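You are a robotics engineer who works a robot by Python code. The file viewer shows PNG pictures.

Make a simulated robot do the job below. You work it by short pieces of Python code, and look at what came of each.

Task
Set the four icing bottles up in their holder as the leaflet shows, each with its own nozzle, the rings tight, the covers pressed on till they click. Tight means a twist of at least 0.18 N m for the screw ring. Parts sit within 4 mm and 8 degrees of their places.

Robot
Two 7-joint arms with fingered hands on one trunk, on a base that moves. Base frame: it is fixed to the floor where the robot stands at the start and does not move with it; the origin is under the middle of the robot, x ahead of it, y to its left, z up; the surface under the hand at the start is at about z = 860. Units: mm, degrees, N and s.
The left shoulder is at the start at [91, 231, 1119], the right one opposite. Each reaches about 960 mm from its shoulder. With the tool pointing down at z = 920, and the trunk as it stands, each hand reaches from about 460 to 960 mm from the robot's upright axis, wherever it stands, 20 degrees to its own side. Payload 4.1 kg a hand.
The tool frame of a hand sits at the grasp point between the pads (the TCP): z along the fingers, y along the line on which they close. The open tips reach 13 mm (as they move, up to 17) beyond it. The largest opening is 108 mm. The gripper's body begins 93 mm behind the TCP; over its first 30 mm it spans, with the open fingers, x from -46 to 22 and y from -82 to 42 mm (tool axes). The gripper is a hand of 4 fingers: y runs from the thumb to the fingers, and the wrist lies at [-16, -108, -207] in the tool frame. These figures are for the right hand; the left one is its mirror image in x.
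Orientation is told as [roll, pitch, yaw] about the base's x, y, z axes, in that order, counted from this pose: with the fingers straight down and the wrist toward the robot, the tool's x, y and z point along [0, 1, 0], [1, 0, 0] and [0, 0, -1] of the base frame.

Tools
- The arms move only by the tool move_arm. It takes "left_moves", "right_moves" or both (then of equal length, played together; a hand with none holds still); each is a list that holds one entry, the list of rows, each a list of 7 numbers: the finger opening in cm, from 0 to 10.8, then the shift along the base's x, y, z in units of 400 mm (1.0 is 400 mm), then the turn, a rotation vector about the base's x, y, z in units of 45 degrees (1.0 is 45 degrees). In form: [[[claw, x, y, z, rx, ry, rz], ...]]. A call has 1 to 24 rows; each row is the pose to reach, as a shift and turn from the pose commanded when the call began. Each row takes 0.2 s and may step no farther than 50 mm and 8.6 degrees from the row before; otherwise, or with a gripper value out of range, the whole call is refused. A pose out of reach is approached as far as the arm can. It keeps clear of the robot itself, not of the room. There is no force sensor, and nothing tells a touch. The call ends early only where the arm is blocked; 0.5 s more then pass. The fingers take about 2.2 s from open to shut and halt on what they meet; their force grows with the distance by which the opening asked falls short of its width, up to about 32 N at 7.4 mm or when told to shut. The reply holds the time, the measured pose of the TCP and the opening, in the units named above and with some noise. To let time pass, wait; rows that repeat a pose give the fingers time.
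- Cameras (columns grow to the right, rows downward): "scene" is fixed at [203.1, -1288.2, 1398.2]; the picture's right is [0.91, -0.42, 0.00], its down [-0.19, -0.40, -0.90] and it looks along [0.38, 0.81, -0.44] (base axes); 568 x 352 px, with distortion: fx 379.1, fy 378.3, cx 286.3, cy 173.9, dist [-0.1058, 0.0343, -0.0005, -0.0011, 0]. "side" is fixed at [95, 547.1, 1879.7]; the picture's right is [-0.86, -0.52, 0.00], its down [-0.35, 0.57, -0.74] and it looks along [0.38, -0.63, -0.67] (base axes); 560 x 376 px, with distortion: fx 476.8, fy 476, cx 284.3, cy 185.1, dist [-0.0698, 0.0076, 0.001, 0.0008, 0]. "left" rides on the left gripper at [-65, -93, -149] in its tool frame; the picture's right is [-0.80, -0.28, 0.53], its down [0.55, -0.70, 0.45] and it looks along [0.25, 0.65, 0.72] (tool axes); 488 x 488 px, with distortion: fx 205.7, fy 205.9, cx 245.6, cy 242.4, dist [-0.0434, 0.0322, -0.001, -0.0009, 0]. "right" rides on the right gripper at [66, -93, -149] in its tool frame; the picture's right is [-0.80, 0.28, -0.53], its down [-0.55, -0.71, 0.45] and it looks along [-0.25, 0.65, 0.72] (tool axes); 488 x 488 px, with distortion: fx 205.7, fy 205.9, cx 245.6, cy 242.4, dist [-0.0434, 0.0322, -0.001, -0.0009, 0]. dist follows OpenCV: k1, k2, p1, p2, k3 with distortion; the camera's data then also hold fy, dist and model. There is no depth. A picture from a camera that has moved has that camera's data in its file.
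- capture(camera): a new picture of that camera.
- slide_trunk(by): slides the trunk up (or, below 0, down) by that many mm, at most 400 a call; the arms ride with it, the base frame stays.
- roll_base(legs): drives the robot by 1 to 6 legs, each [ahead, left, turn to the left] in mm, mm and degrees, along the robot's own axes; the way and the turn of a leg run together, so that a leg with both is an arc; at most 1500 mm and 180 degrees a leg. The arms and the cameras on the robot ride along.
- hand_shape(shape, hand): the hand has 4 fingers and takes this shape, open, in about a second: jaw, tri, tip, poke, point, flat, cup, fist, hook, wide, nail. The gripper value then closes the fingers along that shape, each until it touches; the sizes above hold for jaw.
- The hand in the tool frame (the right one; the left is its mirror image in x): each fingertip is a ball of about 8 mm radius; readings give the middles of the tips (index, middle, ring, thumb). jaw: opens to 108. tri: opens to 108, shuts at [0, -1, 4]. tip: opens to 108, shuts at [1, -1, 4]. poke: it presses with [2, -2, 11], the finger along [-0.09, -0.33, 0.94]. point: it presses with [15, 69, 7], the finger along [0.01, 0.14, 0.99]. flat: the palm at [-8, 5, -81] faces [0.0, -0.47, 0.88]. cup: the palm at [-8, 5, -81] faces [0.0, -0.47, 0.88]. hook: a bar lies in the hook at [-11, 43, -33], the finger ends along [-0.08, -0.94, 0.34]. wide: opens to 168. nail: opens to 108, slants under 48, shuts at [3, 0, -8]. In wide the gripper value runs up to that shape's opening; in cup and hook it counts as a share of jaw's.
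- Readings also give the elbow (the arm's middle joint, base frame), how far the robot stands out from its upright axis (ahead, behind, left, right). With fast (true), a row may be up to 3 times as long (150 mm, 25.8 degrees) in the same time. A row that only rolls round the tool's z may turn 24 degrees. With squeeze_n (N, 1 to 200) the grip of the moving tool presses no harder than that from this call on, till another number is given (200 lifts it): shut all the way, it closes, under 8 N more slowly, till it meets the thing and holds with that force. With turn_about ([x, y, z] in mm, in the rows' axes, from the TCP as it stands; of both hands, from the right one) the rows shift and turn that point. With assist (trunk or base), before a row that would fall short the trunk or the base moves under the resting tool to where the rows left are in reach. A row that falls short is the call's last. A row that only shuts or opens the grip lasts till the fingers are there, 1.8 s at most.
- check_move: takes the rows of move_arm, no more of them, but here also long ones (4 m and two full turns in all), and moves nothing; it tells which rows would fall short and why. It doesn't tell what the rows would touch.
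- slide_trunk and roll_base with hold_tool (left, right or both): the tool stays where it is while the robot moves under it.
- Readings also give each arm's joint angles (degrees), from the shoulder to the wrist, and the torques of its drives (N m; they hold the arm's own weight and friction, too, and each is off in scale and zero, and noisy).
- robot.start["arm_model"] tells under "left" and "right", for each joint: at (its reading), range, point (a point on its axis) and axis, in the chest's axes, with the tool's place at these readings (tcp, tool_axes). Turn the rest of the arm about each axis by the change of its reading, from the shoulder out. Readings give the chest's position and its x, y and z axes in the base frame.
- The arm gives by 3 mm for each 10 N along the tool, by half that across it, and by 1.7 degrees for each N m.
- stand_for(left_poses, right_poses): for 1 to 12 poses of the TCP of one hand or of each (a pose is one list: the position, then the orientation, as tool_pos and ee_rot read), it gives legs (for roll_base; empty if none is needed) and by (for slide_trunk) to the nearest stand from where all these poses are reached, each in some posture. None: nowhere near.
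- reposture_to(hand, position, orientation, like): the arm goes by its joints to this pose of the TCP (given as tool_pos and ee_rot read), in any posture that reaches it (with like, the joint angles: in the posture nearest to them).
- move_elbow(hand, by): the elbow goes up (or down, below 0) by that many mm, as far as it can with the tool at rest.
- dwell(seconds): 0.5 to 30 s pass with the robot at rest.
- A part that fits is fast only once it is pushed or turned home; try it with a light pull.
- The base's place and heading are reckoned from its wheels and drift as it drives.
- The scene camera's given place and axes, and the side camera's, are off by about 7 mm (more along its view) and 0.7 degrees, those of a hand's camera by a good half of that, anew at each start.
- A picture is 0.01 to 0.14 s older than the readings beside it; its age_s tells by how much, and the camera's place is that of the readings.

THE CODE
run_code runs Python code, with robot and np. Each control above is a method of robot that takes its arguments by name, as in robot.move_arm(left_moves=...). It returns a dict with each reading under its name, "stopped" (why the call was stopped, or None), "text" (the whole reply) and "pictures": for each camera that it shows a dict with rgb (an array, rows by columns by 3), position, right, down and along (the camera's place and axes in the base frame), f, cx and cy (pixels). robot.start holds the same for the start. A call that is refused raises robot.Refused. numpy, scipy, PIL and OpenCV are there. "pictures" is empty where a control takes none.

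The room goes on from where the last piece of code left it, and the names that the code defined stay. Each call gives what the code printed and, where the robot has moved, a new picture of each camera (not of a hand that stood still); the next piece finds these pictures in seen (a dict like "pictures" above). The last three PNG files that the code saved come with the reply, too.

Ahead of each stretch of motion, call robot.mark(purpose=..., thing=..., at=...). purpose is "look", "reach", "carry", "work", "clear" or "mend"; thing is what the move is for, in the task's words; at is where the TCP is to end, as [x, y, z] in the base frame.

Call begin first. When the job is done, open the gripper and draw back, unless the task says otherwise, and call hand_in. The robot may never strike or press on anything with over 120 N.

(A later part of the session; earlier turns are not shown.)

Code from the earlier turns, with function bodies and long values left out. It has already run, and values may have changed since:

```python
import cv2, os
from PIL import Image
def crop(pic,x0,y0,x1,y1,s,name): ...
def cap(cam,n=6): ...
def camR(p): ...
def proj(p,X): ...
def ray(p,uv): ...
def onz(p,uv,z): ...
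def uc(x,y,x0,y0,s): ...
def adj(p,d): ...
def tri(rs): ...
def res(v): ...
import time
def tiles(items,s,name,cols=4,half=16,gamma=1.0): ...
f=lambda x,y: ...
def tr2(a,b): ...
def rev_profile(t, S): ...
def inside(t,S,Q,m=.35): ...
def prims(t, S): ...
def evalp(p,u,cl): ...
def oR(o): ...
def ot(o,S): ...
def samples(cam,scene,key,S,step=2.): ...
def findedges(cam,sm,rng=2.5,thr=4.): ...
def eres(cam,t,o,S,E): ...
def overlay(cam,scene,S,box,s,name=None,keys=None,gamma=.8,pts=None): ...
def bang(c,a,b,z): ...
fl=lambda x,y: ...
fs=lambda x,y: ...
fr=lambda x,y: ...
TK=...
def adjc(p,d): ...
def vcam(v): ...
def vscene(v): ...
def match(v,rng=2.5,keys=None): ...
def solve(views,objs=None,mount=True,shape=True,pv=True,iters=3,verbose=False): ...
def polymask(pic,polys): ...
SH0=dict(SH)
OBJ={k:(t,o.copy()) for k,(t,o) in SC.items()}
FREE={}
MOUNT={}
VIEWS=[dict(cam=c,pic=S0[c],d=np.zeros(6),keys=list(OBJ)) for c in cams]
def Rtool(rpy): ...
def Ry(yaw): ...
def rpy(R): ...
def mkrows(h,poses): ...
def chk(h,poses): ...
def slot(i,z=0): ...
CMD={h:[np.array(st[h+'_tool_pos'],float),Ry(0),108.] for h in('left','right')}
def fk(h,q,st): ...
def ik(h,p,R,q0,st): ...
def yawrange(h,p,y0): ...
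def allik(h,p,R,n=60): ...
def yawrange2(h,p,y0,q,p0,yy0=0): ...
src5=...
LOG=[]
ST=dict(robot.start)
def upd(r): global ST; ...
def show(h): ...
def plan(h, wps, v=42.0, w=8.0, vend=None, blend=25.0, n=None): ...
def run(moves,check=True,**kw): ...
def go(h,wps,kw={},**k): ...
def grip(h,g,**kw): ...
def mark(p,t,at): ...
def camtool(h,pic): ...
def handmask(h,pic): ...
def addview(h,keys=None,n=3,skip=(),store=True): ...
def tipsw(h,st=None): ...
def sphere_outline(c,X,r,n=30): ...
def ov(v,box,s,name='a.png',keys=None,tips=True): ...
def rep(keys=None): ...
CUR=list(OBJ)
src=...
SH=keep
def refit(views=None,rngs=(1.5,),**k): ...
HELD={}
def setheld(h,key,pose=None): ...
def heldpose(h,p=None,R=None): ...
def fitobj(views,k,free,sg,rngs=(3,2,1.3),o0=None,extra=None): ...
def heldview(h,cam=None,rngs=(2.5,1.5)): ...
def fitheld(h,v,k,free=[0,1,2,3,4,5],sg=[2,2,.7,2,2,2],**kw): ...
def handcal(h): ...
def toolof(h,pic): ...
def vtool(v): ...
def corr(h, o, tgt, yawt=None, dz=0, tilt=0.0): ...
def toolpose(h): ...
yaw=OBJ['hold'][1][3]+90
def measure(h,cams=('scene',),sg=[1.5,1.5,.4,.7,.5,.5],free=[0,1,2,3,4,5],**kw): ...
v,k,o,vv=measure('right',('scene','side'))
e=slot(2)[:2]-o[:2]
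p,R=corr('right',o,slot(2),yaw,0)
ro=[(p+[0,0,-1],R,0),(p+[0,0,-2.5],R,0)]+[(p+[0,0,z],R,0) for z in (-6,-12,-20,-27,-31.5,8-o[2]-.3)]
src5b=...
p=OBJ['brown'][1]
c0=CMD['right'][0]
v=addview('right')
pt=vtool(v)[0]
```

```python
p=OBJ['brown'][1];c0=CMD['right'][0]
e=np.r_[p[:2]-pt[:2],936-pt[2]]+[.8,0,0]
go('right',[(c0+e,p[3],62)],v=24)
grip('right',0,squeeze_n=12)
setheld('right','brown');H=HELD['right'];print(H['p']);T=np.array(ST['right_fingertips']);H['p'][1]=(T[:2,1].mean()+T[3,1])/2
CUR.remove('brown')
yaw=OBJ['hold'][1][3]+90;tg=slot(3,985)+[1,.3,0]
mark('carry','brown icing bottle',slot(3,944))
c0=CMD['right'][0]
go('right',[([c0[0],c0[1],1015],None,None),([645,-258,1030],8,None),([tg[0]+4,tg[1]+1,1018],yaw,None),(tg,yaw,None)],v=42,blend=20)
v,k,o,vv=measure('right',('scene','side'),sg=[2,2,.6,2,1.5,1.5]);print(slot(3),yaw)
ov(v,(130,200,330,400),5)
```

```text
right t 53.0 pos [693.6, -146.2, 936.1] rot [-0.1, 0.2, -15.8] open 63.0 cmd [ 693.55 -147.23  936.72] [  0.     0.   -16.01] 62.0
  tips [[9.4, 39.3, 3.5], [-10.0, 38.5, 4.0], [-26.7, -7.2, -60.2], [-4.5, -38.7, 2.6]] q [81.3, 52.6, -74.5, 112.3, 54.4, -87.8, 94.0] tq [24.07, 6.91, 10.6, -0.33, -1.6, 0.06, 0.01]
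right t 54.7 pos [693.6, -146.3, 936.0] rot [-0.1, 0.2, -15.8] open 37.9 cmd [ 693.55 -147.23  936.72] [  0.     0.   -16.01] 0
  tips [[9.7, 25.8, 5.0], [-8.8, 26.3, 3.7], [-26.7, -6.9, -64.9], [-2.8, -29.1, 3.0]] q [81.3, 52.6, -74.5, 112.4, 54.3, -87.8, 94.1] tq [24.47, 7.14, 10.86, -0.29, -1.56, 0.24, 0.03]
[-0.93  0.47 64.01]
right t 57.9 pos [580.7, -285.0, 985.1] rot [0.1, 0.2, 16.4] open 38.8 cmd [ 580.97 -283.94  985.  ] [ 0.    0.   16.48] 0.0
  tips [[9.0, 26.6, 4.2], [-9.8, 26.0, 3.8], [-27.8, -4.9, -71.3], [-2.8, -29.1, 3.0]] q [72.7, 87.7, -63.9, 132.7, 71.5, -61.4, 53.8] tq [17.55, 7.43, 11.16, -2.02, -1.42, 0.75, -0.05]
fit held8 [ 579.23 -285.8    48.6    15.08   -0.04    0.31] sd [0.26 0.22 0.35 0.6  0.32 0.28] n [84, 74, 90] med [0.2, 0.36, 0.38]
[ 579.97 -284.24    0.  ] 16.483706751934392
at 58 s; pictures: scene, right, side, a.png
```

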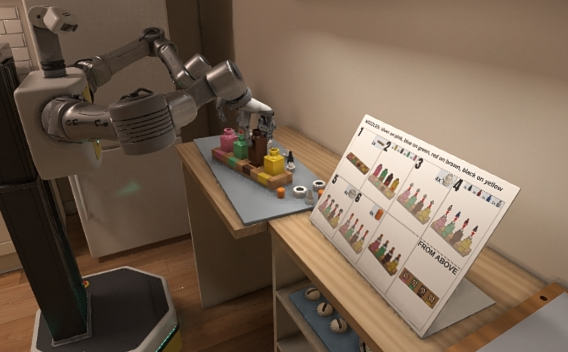

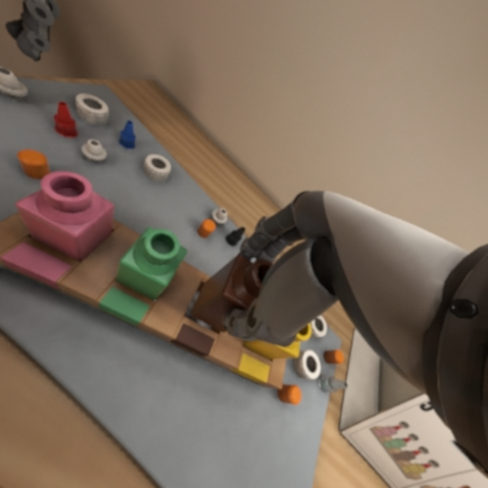

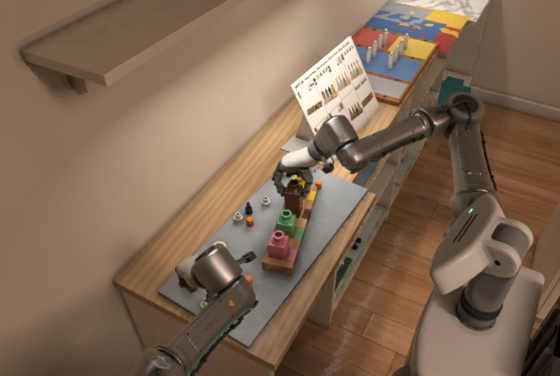

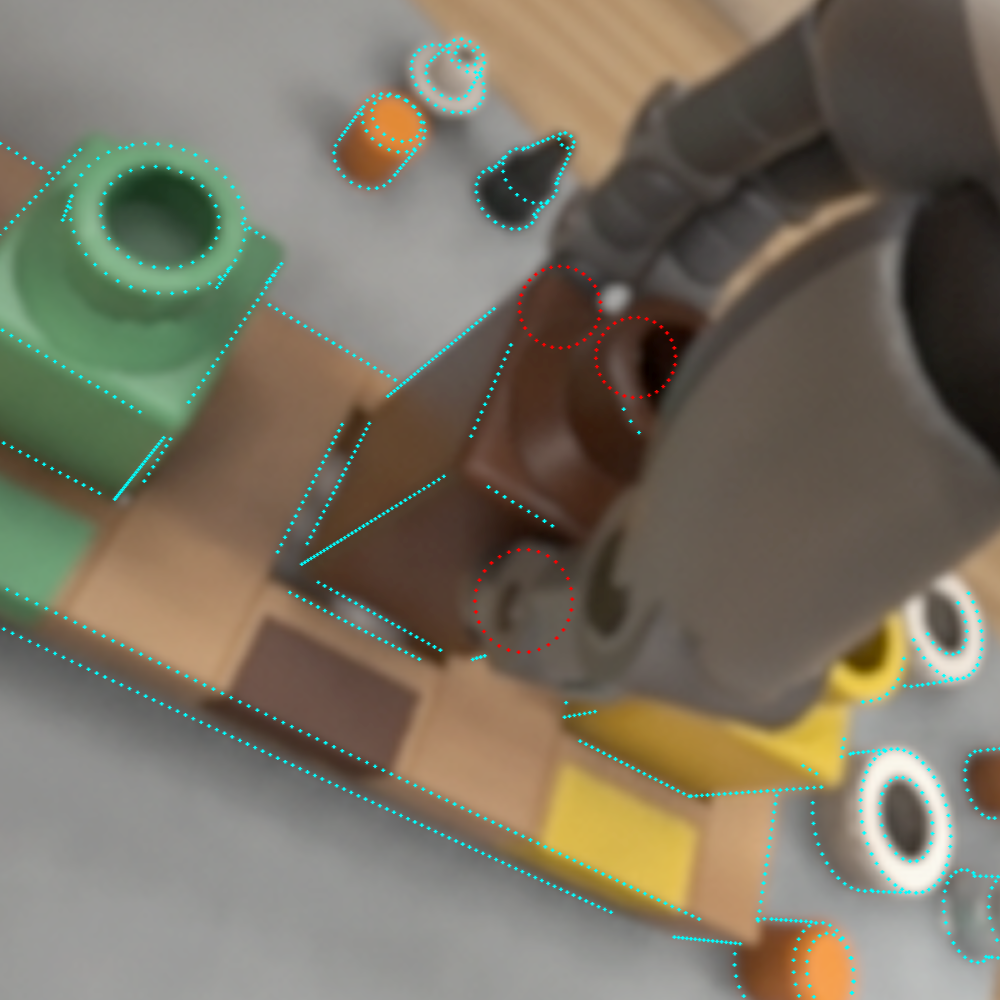

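```python
c0,R0,_=CMD['right']
go('right',[(c0+[.5,.7,-7.5],yaw+.7,None)],n=3)
v,k,o,vv=measure('right',('scene','side'));e=slot(3)[:2]-o[:2];print(e)
if abs(e).max()<2.2:
    p,R=corr('right',o,slot(3),yaw,0)
    run({'right':[(p+[0,0,z],R,0) for z in (-1.5,-5,-12,-20,-27,-31.5,8-o[2]-.3)]});show('right');print(heldpose('right'))
```

```text
right t 59.0 pos [582.8, -284.6, 976.2] rot [0.0, 0.0, 17.2] open 38.8 cmd [ 581.47 -283.24  977.5 ] [ 0.    0.   17.18] 0.0
  tips [[9.0, 26.6, 4.2], [-9.8, 26.0, 3.8], [-27.8, -4.9, -71.3], [-2.8, -29.1, 3.0]] q [71.7, 87.3, -64.3, 132.5, 70.3, -60.4, 53.3] tq [16.92, 8.48, 10.89, -1.8, -1.5, 0.78, 0.04]
fit held9 [ 581.16 -284.93   40.56   15.34   -0.46    0.15] sd [0.31 0.23 0.3  0.43 0.27 0.26] n [98, 77, 86] med [0.37, 0.36, 0.4]
[-1.19  0.69]
right t 60.9 pos [580.6, -284.2, 944.3] rot [0.1, 0.0, 18.1] open 39.1 cmd [ 580.25 -282.54  944.64] [ 0.    0.   18.33] 0
  tips [[9.0, 26.6, 4.2], [-9.8, 26.0, 3.8], [-27.8, -4.9, -71.3], [-2.8, -29.1, 3.0]] q [67.4, 86.8, -65.4, 133.3, 65.0, -57.5, 54.3] tq [15.97, 8.64, 10.06, -1.01, -1.15, 0.61, -0.09]
[ 579.3  -284.19    9.65   16.12   -0.47    0.15]
at 61 s; pictures: scene, right, side
```

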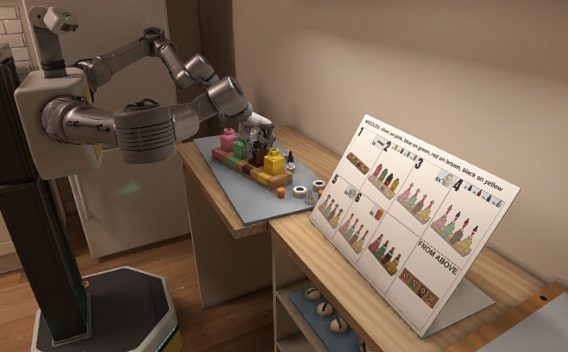

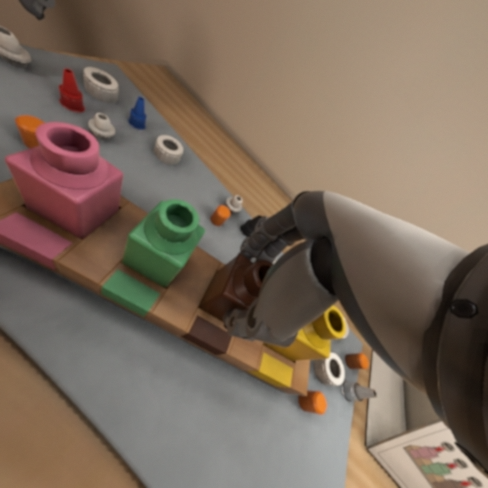

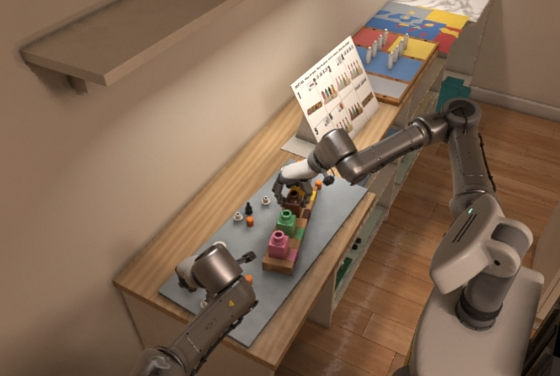

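```python
grip('right',59)
OBJ['Brown']=('bot',np.r_[slot(3)[:2],8,OBJ['hold'][1][3]+90,0,0]);CUR.append('Brown');FREE['Brown']=[0,1,3]
p=OBJ['nsilver'][1];c0=CMD['right'][0];print(p)
mark('reach','silver nozzle',[p[0],p[1],950])
go('right',[([c0[0],c0[1],1020],None,None),([p[0]-5,p[1]+20,1020],42,30),([p[0],p[1],950],45,24)],v=42,blend=22)
v=addview('right');vs=addview('scene',keys=['hold','Pink','Green','Brown','Yellow'],n=4);vd=addview('side',keys=['hold','Pink','Green','Brown','Yellow'],n=4)
sd=refit([v,vs,vd],(2.5,1.5));rep(['nsilver','cov4','ringC','ringD','cov3','Pink','Green','Brown','Yellow','hold']);print(v['d']);handcal('right')
ov(v,(0,120,330,400),4)
```

```text
right t 62.3 pos [580.8, -283.3, 944.3] rot [0.1, 0.2, 18.2] open 58.3 cmd [ 580.25 -282.54  944.64] [ 0.    0.   18.33] 59
  tips [[9.2, 37.1, 3.9], [-9.7, 37.6, 4.3], [-27.3, -8.2, -60.6], [-3.8, -38.1, 1.2]] q [67.4, 86.7, -65.5, 133.2, 65.1, -57.5, 54.2] tq [16.41, 8.15, 10.11, -1.04, -1.23, 0.66, -0.01]
[ 640.33 -508.61    0.      0.      0.      0.  ]
right t 65.1 pos [639.9, -508.0, 949.7] rot [0.1, -0.2, 44.8] open 25.3 cmd [ 640.33 -508.61  950.  ] [ 0.  0. 45.] 24.0
  tips [[8.0, 19.5, 3.8], [-9.7, 19.5, 4.0], [-26.8, -7.7, -58.4], [-0.9, -21.4, 3.2]] q [65.3, 89.3, -60.0, 87.9, 119.7, -60.2, -35.7] tq [18.27, 12.06, 10.84, -1.11, -0.42, 0.8, 0.02]
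med res [0.23 0.3  0.24 0.24 0.2  0.2  0.2  0.2  0.23 0.22 0.2  0.23 0.28 0.31 0.28 0.25 0.26 0.3  0.32 0.32 0.3  0.32 0.44 0.24 0.42]
med res [0.24 0.29 0.24 0.24 0.2  0.2  0.2  0.2  0.24 0.22 0.2  0.23 0.29 0.31 0.28 0.25 0.26 0.3  0.32 0.31 0.29 0.31 0.33 0.24 0.32]
{'left': [-1.2, 2.73, 14.24, 0.06, 0.45, -0.3, -0.15], 'right': [0.45, -3.14, -0.21, -0.21, -0.18, -0.4, -0.01], 'scene': [1.4, -2.39, 2.16, 0.13, -0.14, -0.16, 0.19], 'side': [-0.51, -1.9, 4.32, 0.04, 0.33, -0.16, -0.26]}
{'z0': 871.8, 'bw': 21.2, 'bh': 75.9, 'bsr': 20.0, 'bsh': 85.0, 'bnr': 13.8, 'bir': 9.4, 'bH': 98.6, 'hL': 159.6, 'hW': 40.0, 'hH': 37.1, 'hp': 77.9, 'hh': 22.9, 'hy': 6.1, 'ipr': 8.5, 'ifz': 11.0, 'ift': 12.1, 'ifr': 13.6, 'isr': 8.3, 'iH': 25.8, 'ihr': 3.9, 'nfr': 12.0, 'nft': 2.0, 'nsr': 10.3, 'nsh': 16.7, 'ncr': 9.0, 'ntr': 2.8, 'nH': 39.7, 'rr': 18.4, 'rH': 19.9, 'rir': 10.7, 'cr': 10.2, 'cH': 25.8, 'itr': 6.6, 'ch': 23.3, 'ctr': 8.1}
nsilver [ 640.5  -508.92    0.      0.      0.      0.  ]
cov4 [ 681.85 -503.74    0.      0.      0.      0.  ]
ringC [ 702.39 -450.92    0.      0.      0.      0.  ]
ringD [ 636.15 -459.04    0.      0.      0.      0.  ]
cov3 [ 583.94 -444.96    0.      0.      0.      0.  ]
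Pink [ 536.1  -134.68    8.     17.33    0.      0.  ]
Green [ 557.81 -209.24    8.     14.89    0.      0.  ]
Brown [ 579.43 -284.2     8.     15.51    0.      0.  ]
Yellow [ 602.84 -358.54    8.    -75.81    0.      0.  ]
hold [ 563.41 -248.79    0.    -73.53    0.      0.  ]
[-0.59  0.08  1.03 -0.03 -0.01  0.02  0.  ]
at 65 s; pictures: scene, right, side, a.png
```

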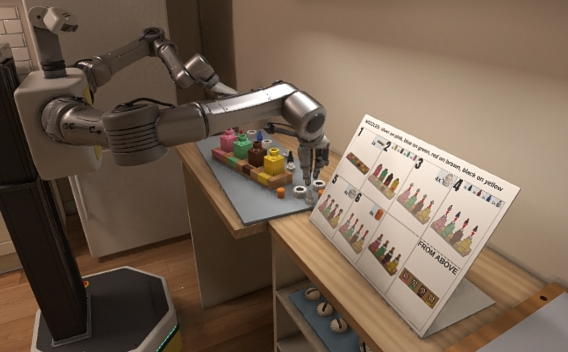

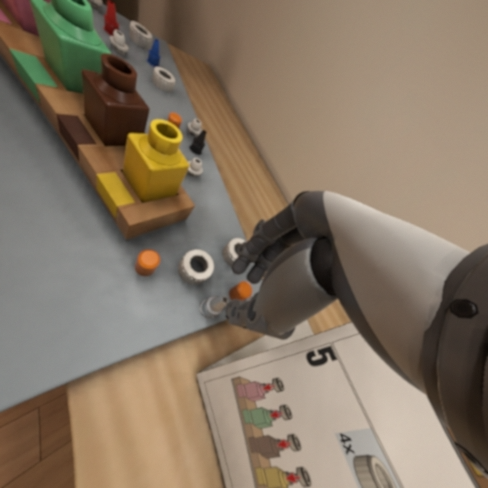

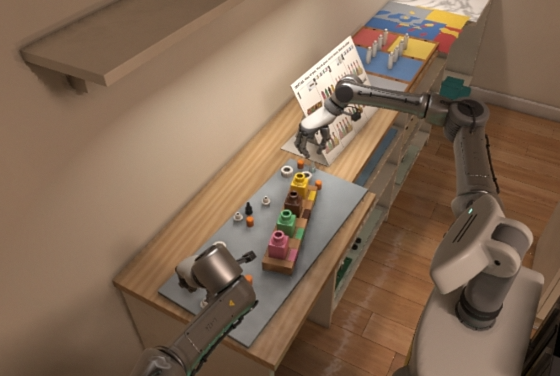

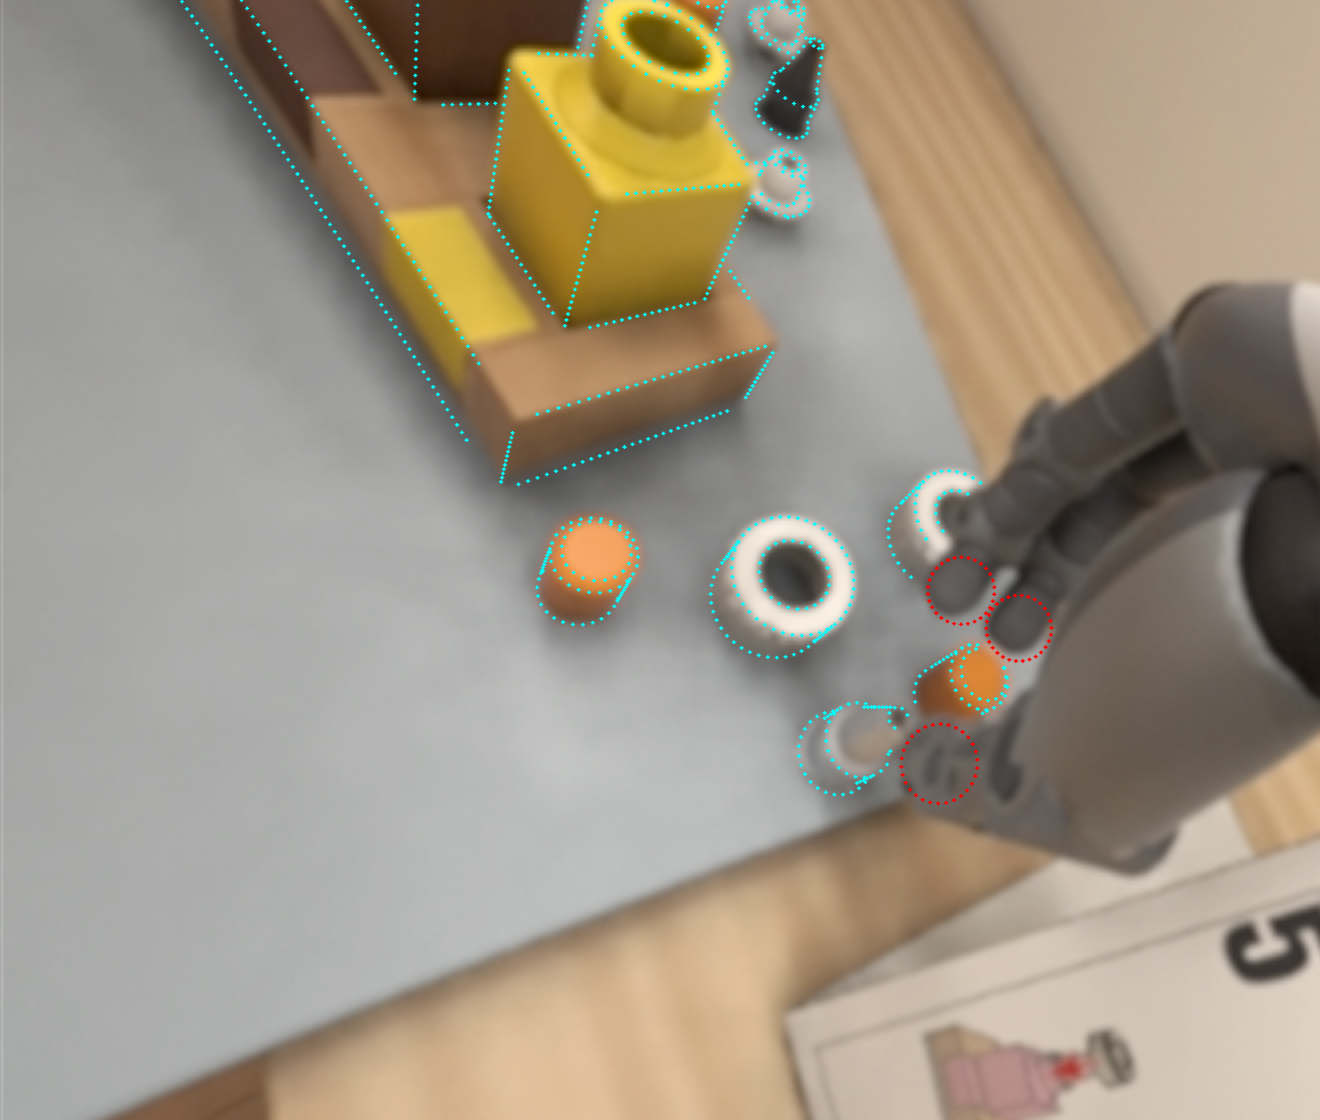

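```python
def fixview(v,rngs=(2.5,1.5),objs=[]):
    for rng in rngs:
        match(v,rng);solve([v],objs=objs,mount=False,shape=False)
def where(h,key=None):
    v=addview(h);fixview(v);p,R=vtool(v)
    if key:
        print(key,'in tool',R.T@(ot(OBJ[key][1],SH)-p),'tcp',p,'cmd',CMD[h][0])
    return v,p,R
handcal('left')
v,pt,Rt=where('left','ins1')
o=OBJ['ins1'][1];tg=np.r_[o[:2],SH['z0']+26.2]-Rt@[.3,.7,0]
mark('reach','white insert for the pink bottle',tg)
go('left',[(CMD['left'][0]+tg-pt+[.5,0,0],None,28)],v=18)
v,pt,Rt=where('left','ins1');ov(v,(215,230,315,330),9)
```

```text
ins1 in tool [-0.88  1.97 67.28] tcp [612.2   81.16 939.08] cmd [614.34  79.12 935.  ]
left t 66.4 pos [614.2, 77.9, 894.9] rot [-0.1, 0.2, -15.1] open 27.4 cmd [615.58  77.54 893.92] [  0.   0. -15.] 28.0
  tips [[-9.3, 21.4, 4.0], [10.4, 22.8, 4.4], [27.4, -7.3, -60.3], [1.4, -23.0, 2.4]] q [90.5, 56.6, -93.8, 125.9, 49.4, -62.6, 87.9] tq [21.96, 5.72, 9.24, -1.09, -1.27, 0.02, 0.11]
ins1 in tool [ 1.72 -0.66 23.91] tcp [613.92  77.88 895.71] cmd [615.58  77.54 893.92]
at 66 s; pictures: scene, left, side, a.png
```

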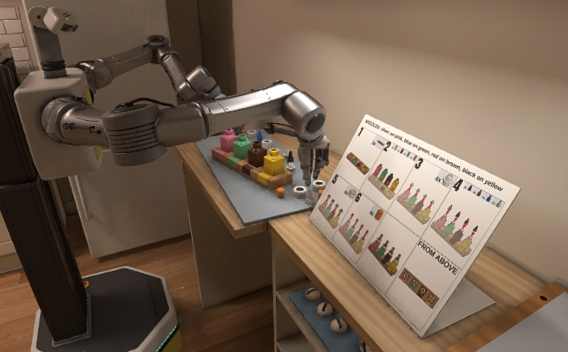

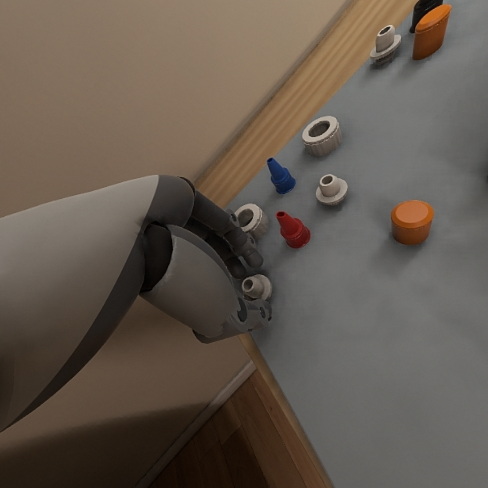

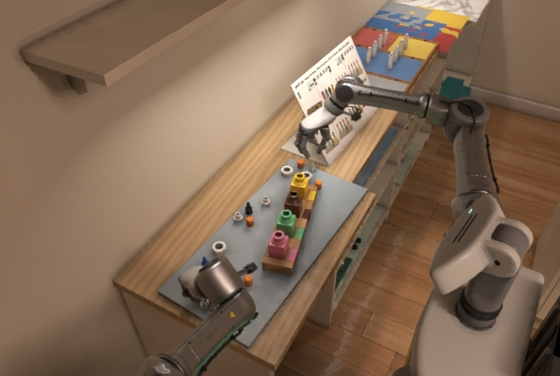

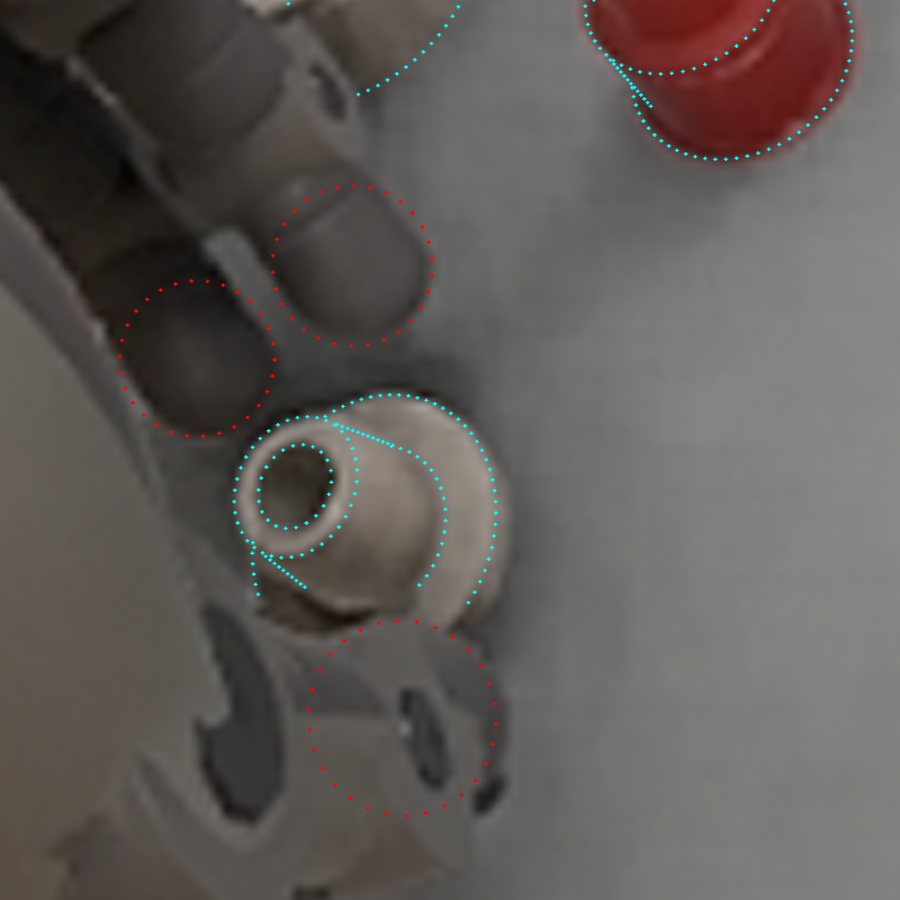

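```python
d=Rt@np.array([1.4,-1.0,-2.2]);c0,R0,_=CMD['left']
run({'left':[(c0+d,R0,24),(c0+d,R0,0)]},check=False,squeeze_n=6);show('left')
setheld('left','ins1');CUR.remove('ins1');print(HELD['left']['p'])
v,k=heldview('left');print(vtool(v)[0]);ov(v,(215,230,315,330),9)
```

```text
left t 67.9 pos [611.8, 80.6, 898.5] rot [-0.1, 0.2, -15.1] open 7.8 cmd [614.99  79.15 896.11] [  0.   0. -15.] 0
  tips [[-10.5, 11.0, 4.3], [10.7, 9.1, 3.6], [27.4, -7.3, -60.3], [0.2, -15.4, 2.2]] q [90.6, 57.1, -93.7, 126.2, 49.6, -62.6, 87.7] tq [21.2, 6.05, 8.9, -1.03, -1.18, 0.01, 0.05]
[ 0.03  1.   26.34]
[613.21  79.91 898.14]
at 68 s; pictures: scene, left, side, a.png
```

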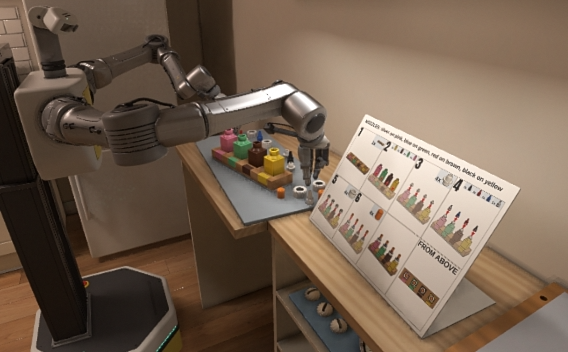

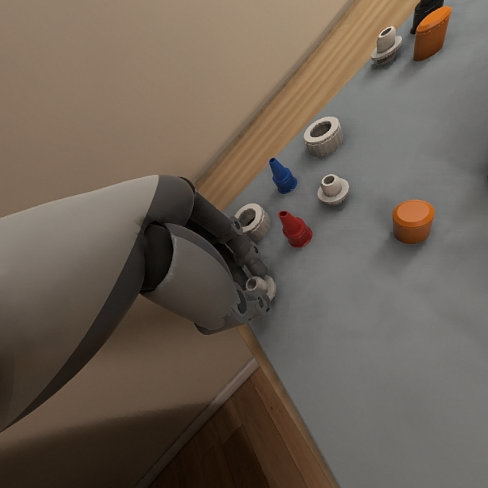

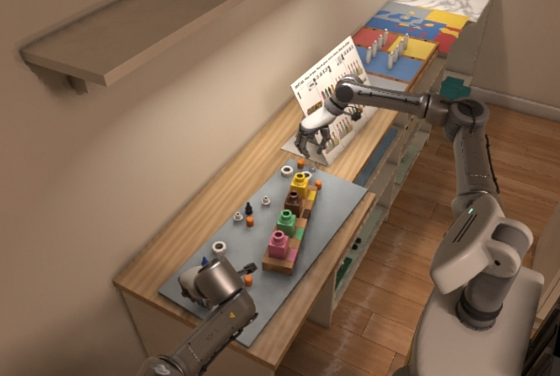

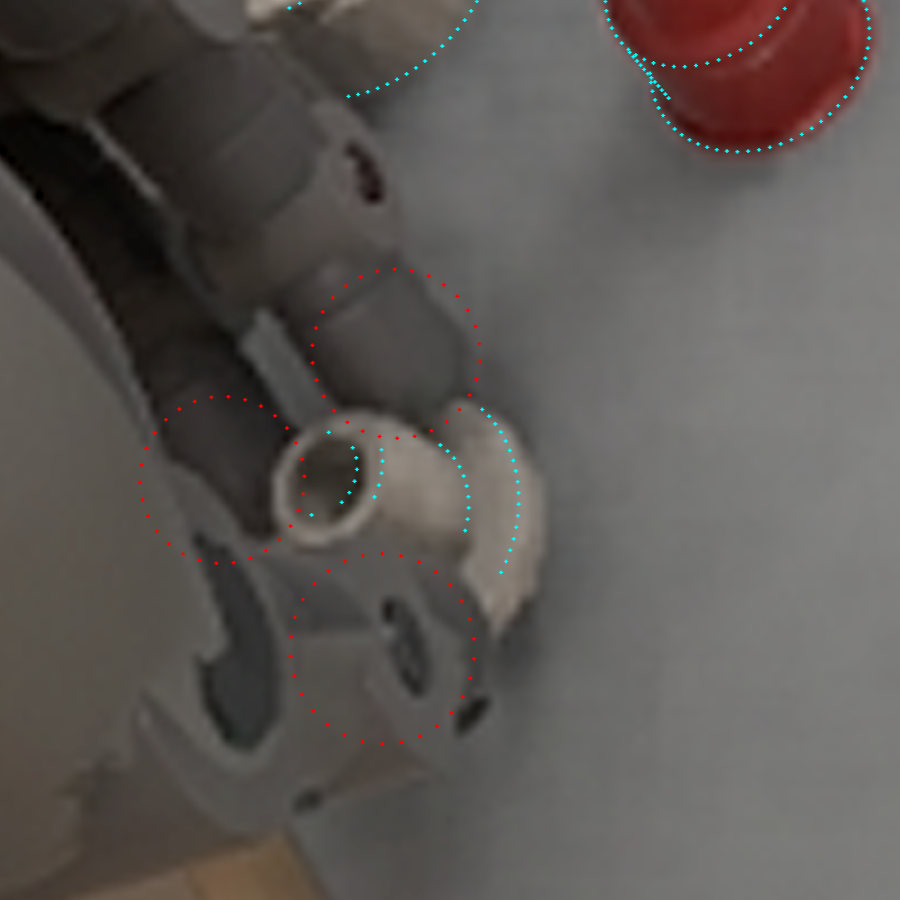

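```python
src=src.replace("ok&=~cam['mask'][ii[:,1],ii[:,0]]","ok&=~(cam['mask2'] if ('mask2' in cam and (key.startswith('held') or key in FRONT)) else cam['mask'])[ii[:,1],ii[:,0]]")
FRONT=set();keep=dict(SH);exec(src);SH=keep
def handmask2(h,pic):
    p,R=toolof(h,pic);c=adjc(pic,MOUNT[h]);m=np.zeros((488,488),np.uint8);sx=1 if h=='left' else -1
    poly=np.array([(0,210),(160,170),(195,180),(200,238),(222,262),(236,288),(240,330),(225,345),(190,345),(140,305),(60,380),(0,435)],float)
    if h=='right':poly=np.array([(487,240),(325,186),(295,192),(292,243),(270,265),(258,288),(252,325),(262,345),(290,345),(335,305),(420,390),(487,470)],float)
    cv2.fillPoly(m,[poly.astype(np.int32)],1)
    t=np.array(ST[h+'_fingertips'])[3];b=t+[3*sx,-16,-30]
    for u in np.linspace(0,1,15):
        X=p+R@(t+(b-t)*u);uv=proj(c,X);r=(9.3+1.5*u)*205/((X-c['position'])@c['along'])
        cv2.circle(m,(int(uv[0]*16),int(uv[1]*16)),int((r+.7)*16),1,-1,8,4)
    return m>0
_addview=addview
def addview(h,*a,**k):
    v=_addview(h,*a,**k)
    if h in('left','right'): v['pic']['mask2']=handmask2(h,v['pic'])
    return v
v['pic']['mask2']=handmask2('left',v['pic'])
o=fitheld('left',v,k,free=[0,1,2,4,5],sg=[2,2,.3,3,3]);ov(v,(225,255,295,325),9,'b.png')
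setheld('left',k);print(HELD['left'])
def neck(b): o=OBJ[b][1];return np.r_[o[:2],SH['z0']+o[2]+SH['bH']]
OFF={'left':np.array([-1.2,1.2,2.]),'right':np.array([0,-.3,-.3])}
def tcpfor(h,foot,yaw): return np.array(foot)-Ry(yaw)@HELD[h]['p']-OFF[h]
tg=tcpfor('left',neck('Pink')+[0,0,10],-15)
mark('carry','white insert for the pink bottle',tg-[0,0,20])
c0=CMD['left'][0]
go('left',[(c0+[0,0,50],None,None),([570,-50,1040],None,None),(tg+[0,0,25],None,None),(tg,None,None)],v=42,blend=22)
v,k,o,vv=measure('left',(),free=[0,1,2,4,5],sg=[2,2,.3,2,2]);print(neck('Pink'));ov(v,(215,230,335,350),8)
```

```text
fit held10 [612.22  79.36  -0.     0.     0.48   0.59] sd [0.47 0.37 0.29 1.06 1.14] n [60] med [0.31]
{'t': 'ins', 'name': 'held10', 'p': array([-0.66, -0.34, 26.35]), 'R': array([[ 0.26,  0.97, -0.01],
       [ 0.97, -0.26,  0.01],
       [ 0.01, -0.01, -1.  ]])}
left t 70.6 pos [535.8, -135.4, 1013.5] rot [-0.1, 0.2, -15.1] open 6.7 cmd [ 537.81 -135.32 1012.73] [  0.   0. -15.] 0.0
  tips [[-10.5, 11.0, 4.3], [8.6, 8.9, 3.8], [26.2, -3.8, -70.0], [-0.1, -13.5, 2.8]] q [111.8, 31.6, -85.5, 118.6, 70.2, -75.7, 101.5] tq [20.67, 8.77, 8.83, -3.3, -1.33, -0.12, 0.03]
fit held11 [ 535.73 -136.35  115.11    0.01    1.62    2.85] sd [0.45 0.38 0.29 1.05 1.07] n [63] med [0.39]
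[ 536.1  -134.68  978.39]
at 71 s; pictures: scene, left, side, b.png, a.png
```

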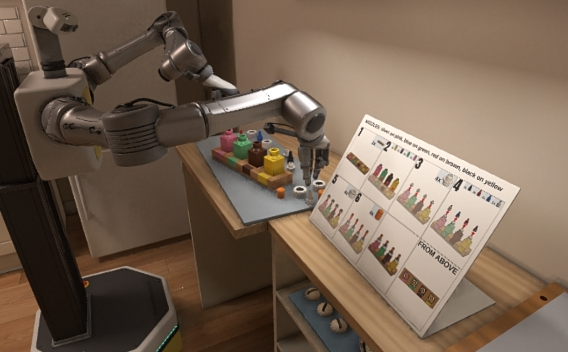

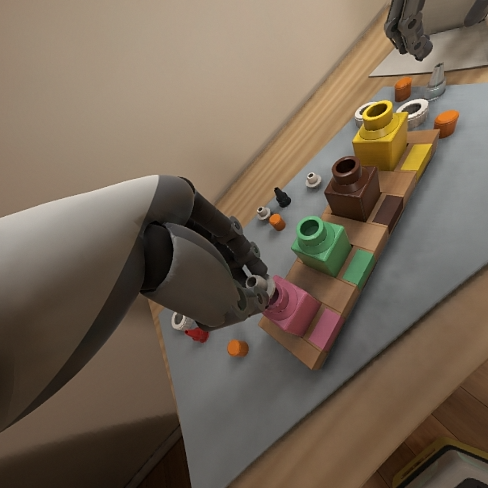

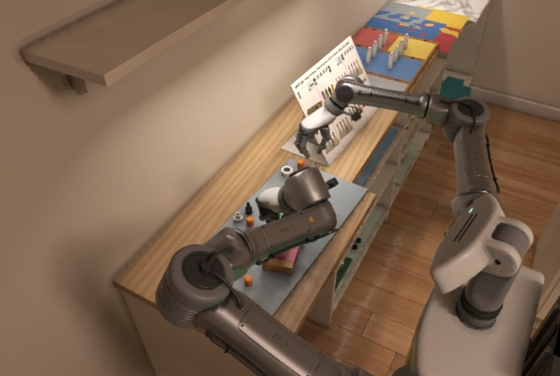

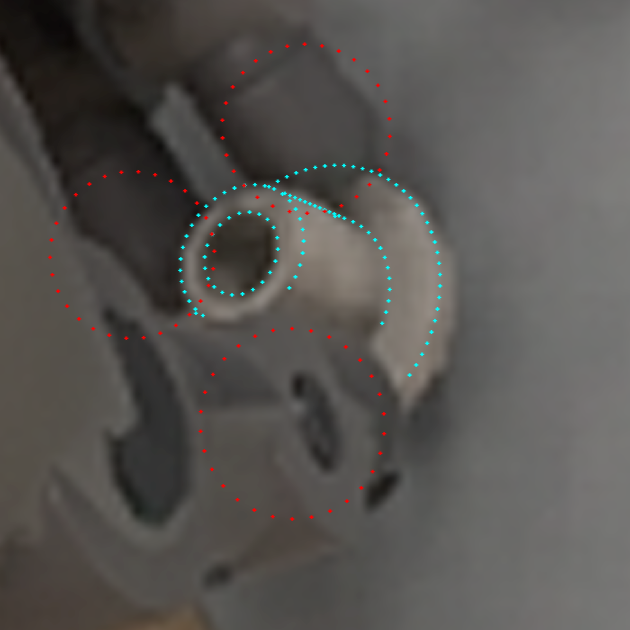

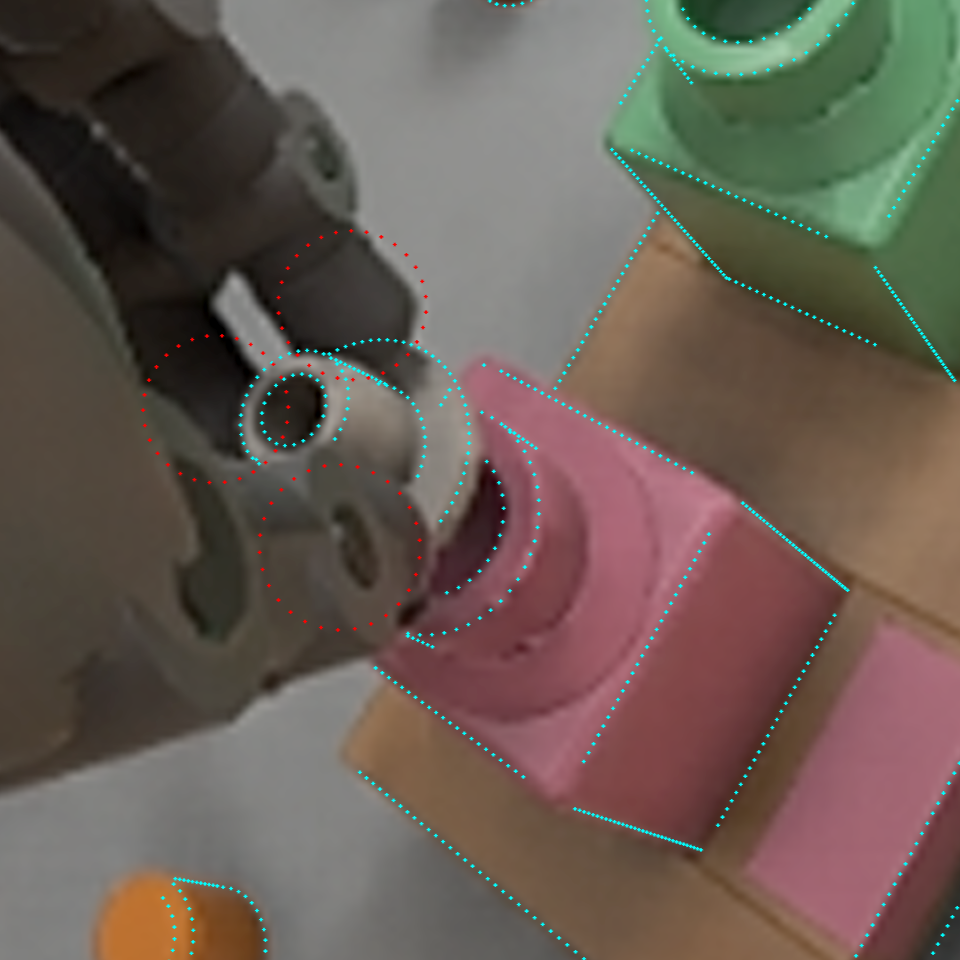

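```python
w=VIEWS[-3];c=vcam(w);print(vtool(w)[0])
src=src.replace("P+=[('c',S['ifr'],S['ift'],1),","P+=[('c',S['ifr'],S['ifz'],.8),('c',S['ifr'],S['ift'],.6),")
keep=dict(SH);exec(src);SH=keep;SH['ifz']=SH0['ifz']=9.8;SH['ift']=SH0['ift']=12.3
def ovk(w,k,s=14,half=20,dz=12,raw=False):
    c=vcam(w);u=proj(c,ot(OBJ[k][1],SH)+[0,0,dz]);return overlay(c,vscene(w),SH,(u[0]-half,u[1]-half,u[0]+half+.01,u[1]+half+.01),s,None,keys=[] if raw else [k],gamma=.65)
def sheet(ims,cols,name='a.png'):
    ims=list(ims)
    while len(ims)%cols: ims.append(np.zeros_like(ims[0]))
    Image.fromarray(np.vstack([np.hstack(ims[i:i+cols]) for i in range(0,len(ims),cols)])).save(name)
sheet([ovk(w,k_,9,22,raw=r_) for r_ in (1,0) for k_ in ('ins3','ins2','nblue')],3)
```

```text
[613.92  77.88 895.71]
at 71 s; pictures: a.png
```

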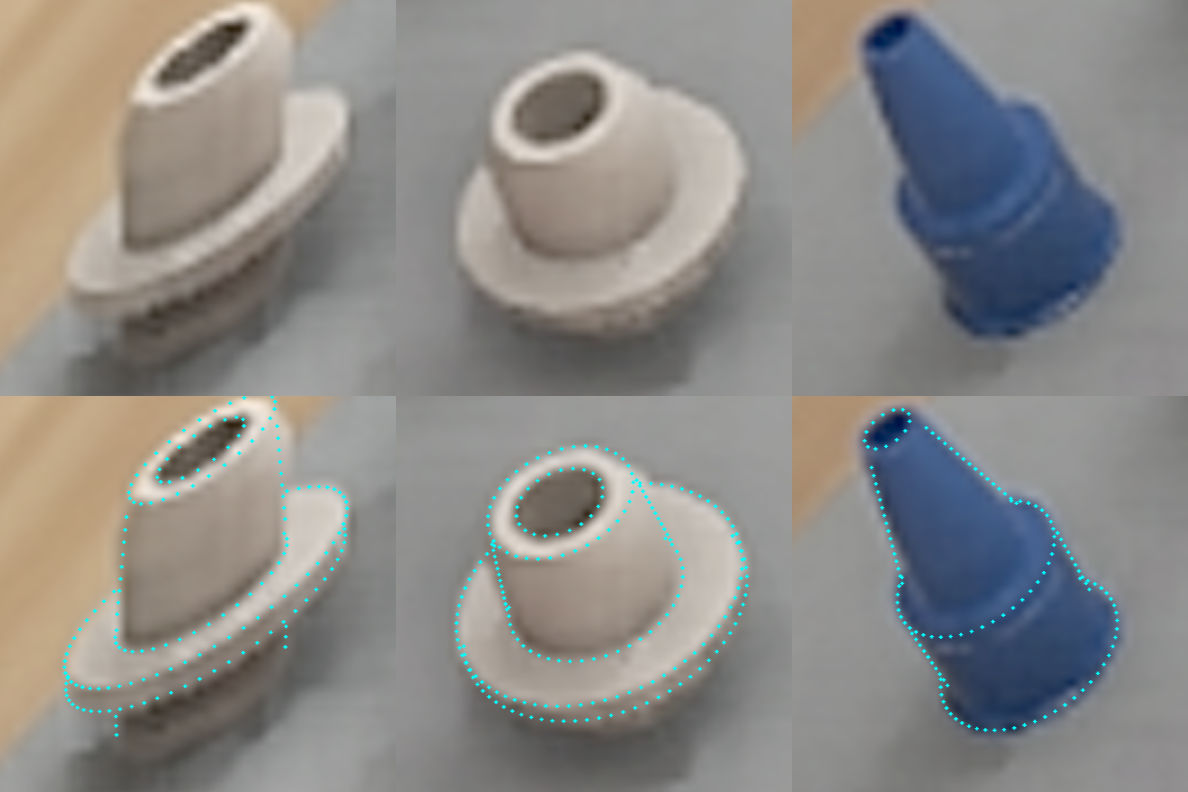

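```python
src=src.replace("(S['isr'],S['ift'],S['itr'],S['iH'])]","(S['isr'],S['ift'],S['isr'],S['iH']-2.),(S['isr'],S['iH']-2.,S['itr'],S['iH'])]")
keep=dict(SH);exec(src);SH=keep
SH.update(isr=7.8,ncr=7.,nsh=15.5,ntr=3.2);SH0.update(isr=7.8,ncr=7.,nsh=15.5,ntr=3.2)
TK['noz']=['nfr','nsr','ntr','nH']
t0=time.time();sd=refit(None,(1.3,));print(time.time()-t0);rep(['Pink'])
o=fitheld('left',v,k,free=[0,1,2,4,5],sg=[2,2,.3,2,2],o0=heldpose('left',*vtool(v)));print(neck('Pink'),vtool(v)[0]);ov(v,(235,255,305,325),12)
```

```text
med res [0.24 0.3  0.24 0.23 0.2  0.2  0.2  0.2  0.23 0.22 0.19 0.23 0.26 0.31 0.29 0.24 0.26 0.29 0.32 0.32 0.3  0.31 0.32 0.24 0.32 0.22 0.24 0.22 0.26]
12.821426153182983
{'left': [-1.34, 2.44, 14.06, 0.05, 0.43, -0.29, -0.12], 'right': [0.46, -3.46, -0.34, -0.17, -0.18, -0.39, 0.02], 'scene': [1.05, -3.19, 1.8, 0.14, -0.14, -0.18, 0.32], 'side': [-0.31, -1.72, 6.69, 0.03, 0.34, -0.16, -0.3]}
{'z0': 872.4, 'bw': 21.2, 'bh': 75.8, 'bsr': 20.0, 'bsh': 85.0, 'bnr': 13.8, 'bir': 9.4, 'bH': 98.4, 'hL': 159.3, 'hW': 40.0, 'hH': 37.0, 'hp': 77.8, 'hh': 22.9, 'hy': 6.0, 'ipr': 8.2, 'ifz': 10.3, 'ift': 12.2, 'ifr': 13.4, 'isr': 7.9, 'iH': 25.7, 'ihr': 4.0, 'nfr': 12.0, 'nft': 2.0, 'nsr': 10.4, 'nsh': 15.5, 'ncr': 7.0, 'ntr': 3.6, 'nH': 39.5, 'rr': 18.4, 'rH': 19.9, 'rir': 10.8, 'cr': 10.2, 'cH': 25.8, 'itr': 6.4, 'ch': 23.4, 'ctr': 8.0}
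Pink [ 536.02 -134.72    8.     17.32    0.      0.  ]
fit held11 [ 535.05 -136.55  115.26    0.01    0.83    3.61] sd [0.49 0.31 0.29 0.89 1.18] n [74] med [0.26]
[ 536.02 -134.72  978.82] [ 535.76 -135.34 1013.88]
at 71 s; pictures: a.png
```

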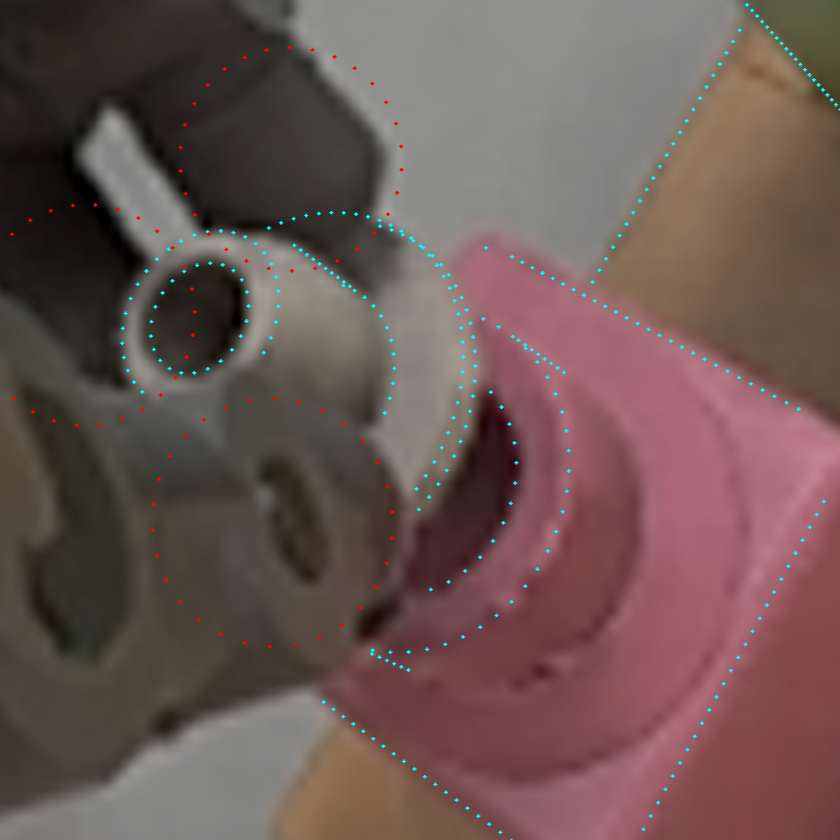

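```python
TS=np.array([.6,.5,.3,.35,.07,.07,.035])
def force(h,base,st=None,mz=False):
    st=st or ST;P,R,pts,ax=fk(h,st[h+'_joint angles'],st)
    J=np.cross(ax,(P-pts)/1000.)
    if mz: J=np.c_[J,ax[:,2]]
    d=-(np.array(st[h+'_joint torques'])-np.array(base))
    A=J/TS[:,None];F=np.linalg.solve(A.T@A+np.diag([1/25.]*2+[1/900.]+[1.]*mz),A.T@(d/TS))
    return F
setheld('left',k)
p,R=corr('left',o,neck('Pink'),None,-6,tilt=.4)
go('left',[(p,R,None)],n=3)
v,k,o,vv=measure('left',(),free=[0,1,2,4,5],sg=[2,2,.3,1,1]);print(neck('Pink'),vtool(v)[0]);ov(v,(235,255,305,325),12)
```

```text
left t 71.7 pos [536.3, -131.9, 1010.9] rot [0.2, -1.6, -15.1] open 6.9 cmd [ 538.14 -133.35 1006.79] [  0.05  -1.48 -15.  ] 0.0
  tips [[-10.5, 11.0, 4.3], [8.6, 8.9, 3.8], [26.2, -3.8, -70.0], [-0.1, -13.5, 2.8]] q [111.3, 31.9, -86.3, 120.0, 67.4, -76.0, 103.0] tq [21.93, 7.49, 8.47, -3.22, -1.35, -0.28, 0.06]
fit held12 [ 537.36 -133.27  110.44    0.05    0.84    2.38] sd [0.4  0.25 0.29 0.69 0.82] n [71] med [0.24]
[ 536.02 -134.72  978.82] [ 537.1  -132.06 1009.27]
at 72 s; pictures: scene, left, side, a.png
```

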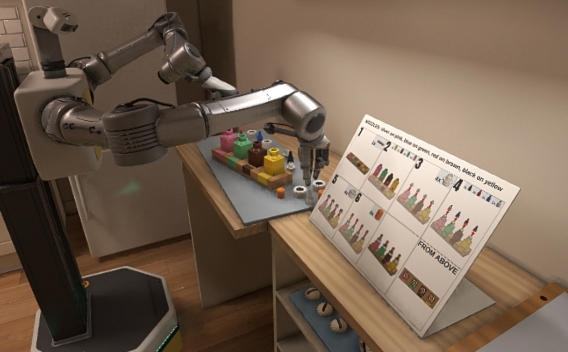

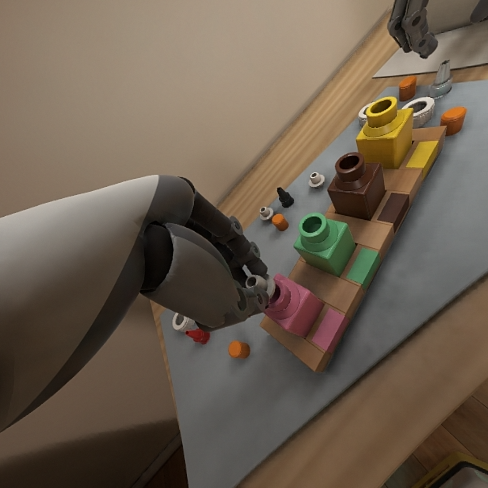

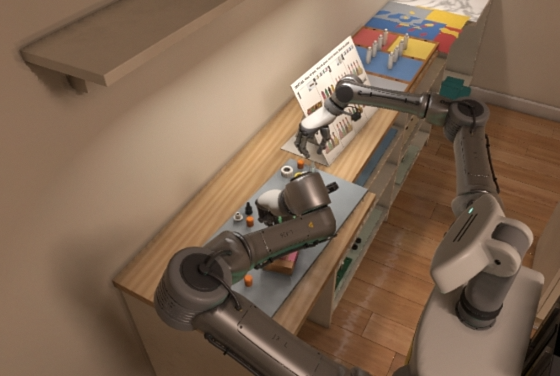

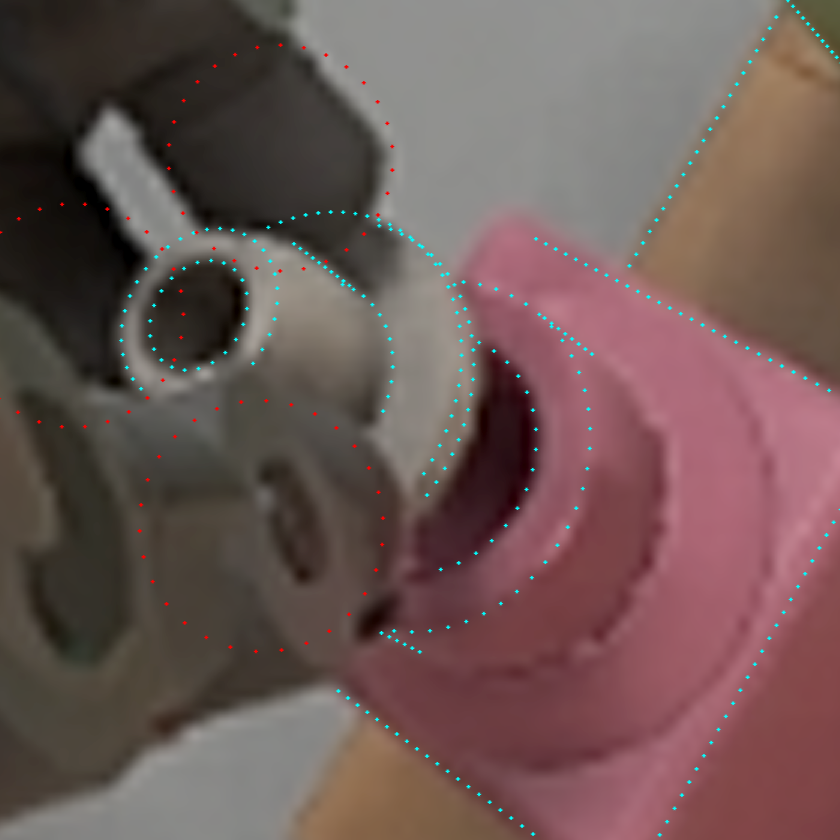

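```python
base=np.mean([LOG[-1]['left_joint torques'],LOG[-2]['left_joint torques']],0)
c0,R0,_=CMD['left'];e=(neck('Pink')[:2]-o[:2])*.8
run({'left':[(c0+[e[0],e[1],z],R0,0) for z in (-1.5,-4,-7,-9)]},check=False);show('left');print('F',force('left',base))
v,k,o,vv=measure('left',(),free=[0,1,2,4,5],sg=[2,2,.6,2,2]);print(neck('Pink'),vtool(v)[0]);ov(v,(235,255,305,325),12)
```

```text
left t 73.0 pos [536.3, -133.6, 1000.7] rot [0.3, -1.6, -15.1] open 6.6 cmd [ 537.06 -134.5   997.79] [  0.05  -1.48 -15.  ] 0
  tips [[-9.4, 11.9, 4.0], [8.6, 8.9, 3.8], [26.2, -3.8, -70.0], [-0.1, -13.5, 2.8]] q [110.5, 31.4, -86.9, 120.2, 66.1, -76.1, 103.8] tq [21.23, 8.46, 8.8, -3.24, -1.31, -0.3, 0.05]
F [ 0.25 -0.54 -0.45]
fit held13 [ 536.23 -134.34  101.76    0.02    1.3     2.64] sd [0.56 0.29 0.55 0.88 1.15] n [73] med [0.22]
[ 536.02 -134.72  978.82] [ 536.52 -133.19  999.97]
at 73 s; pictures: scene, left, side, a.png
```

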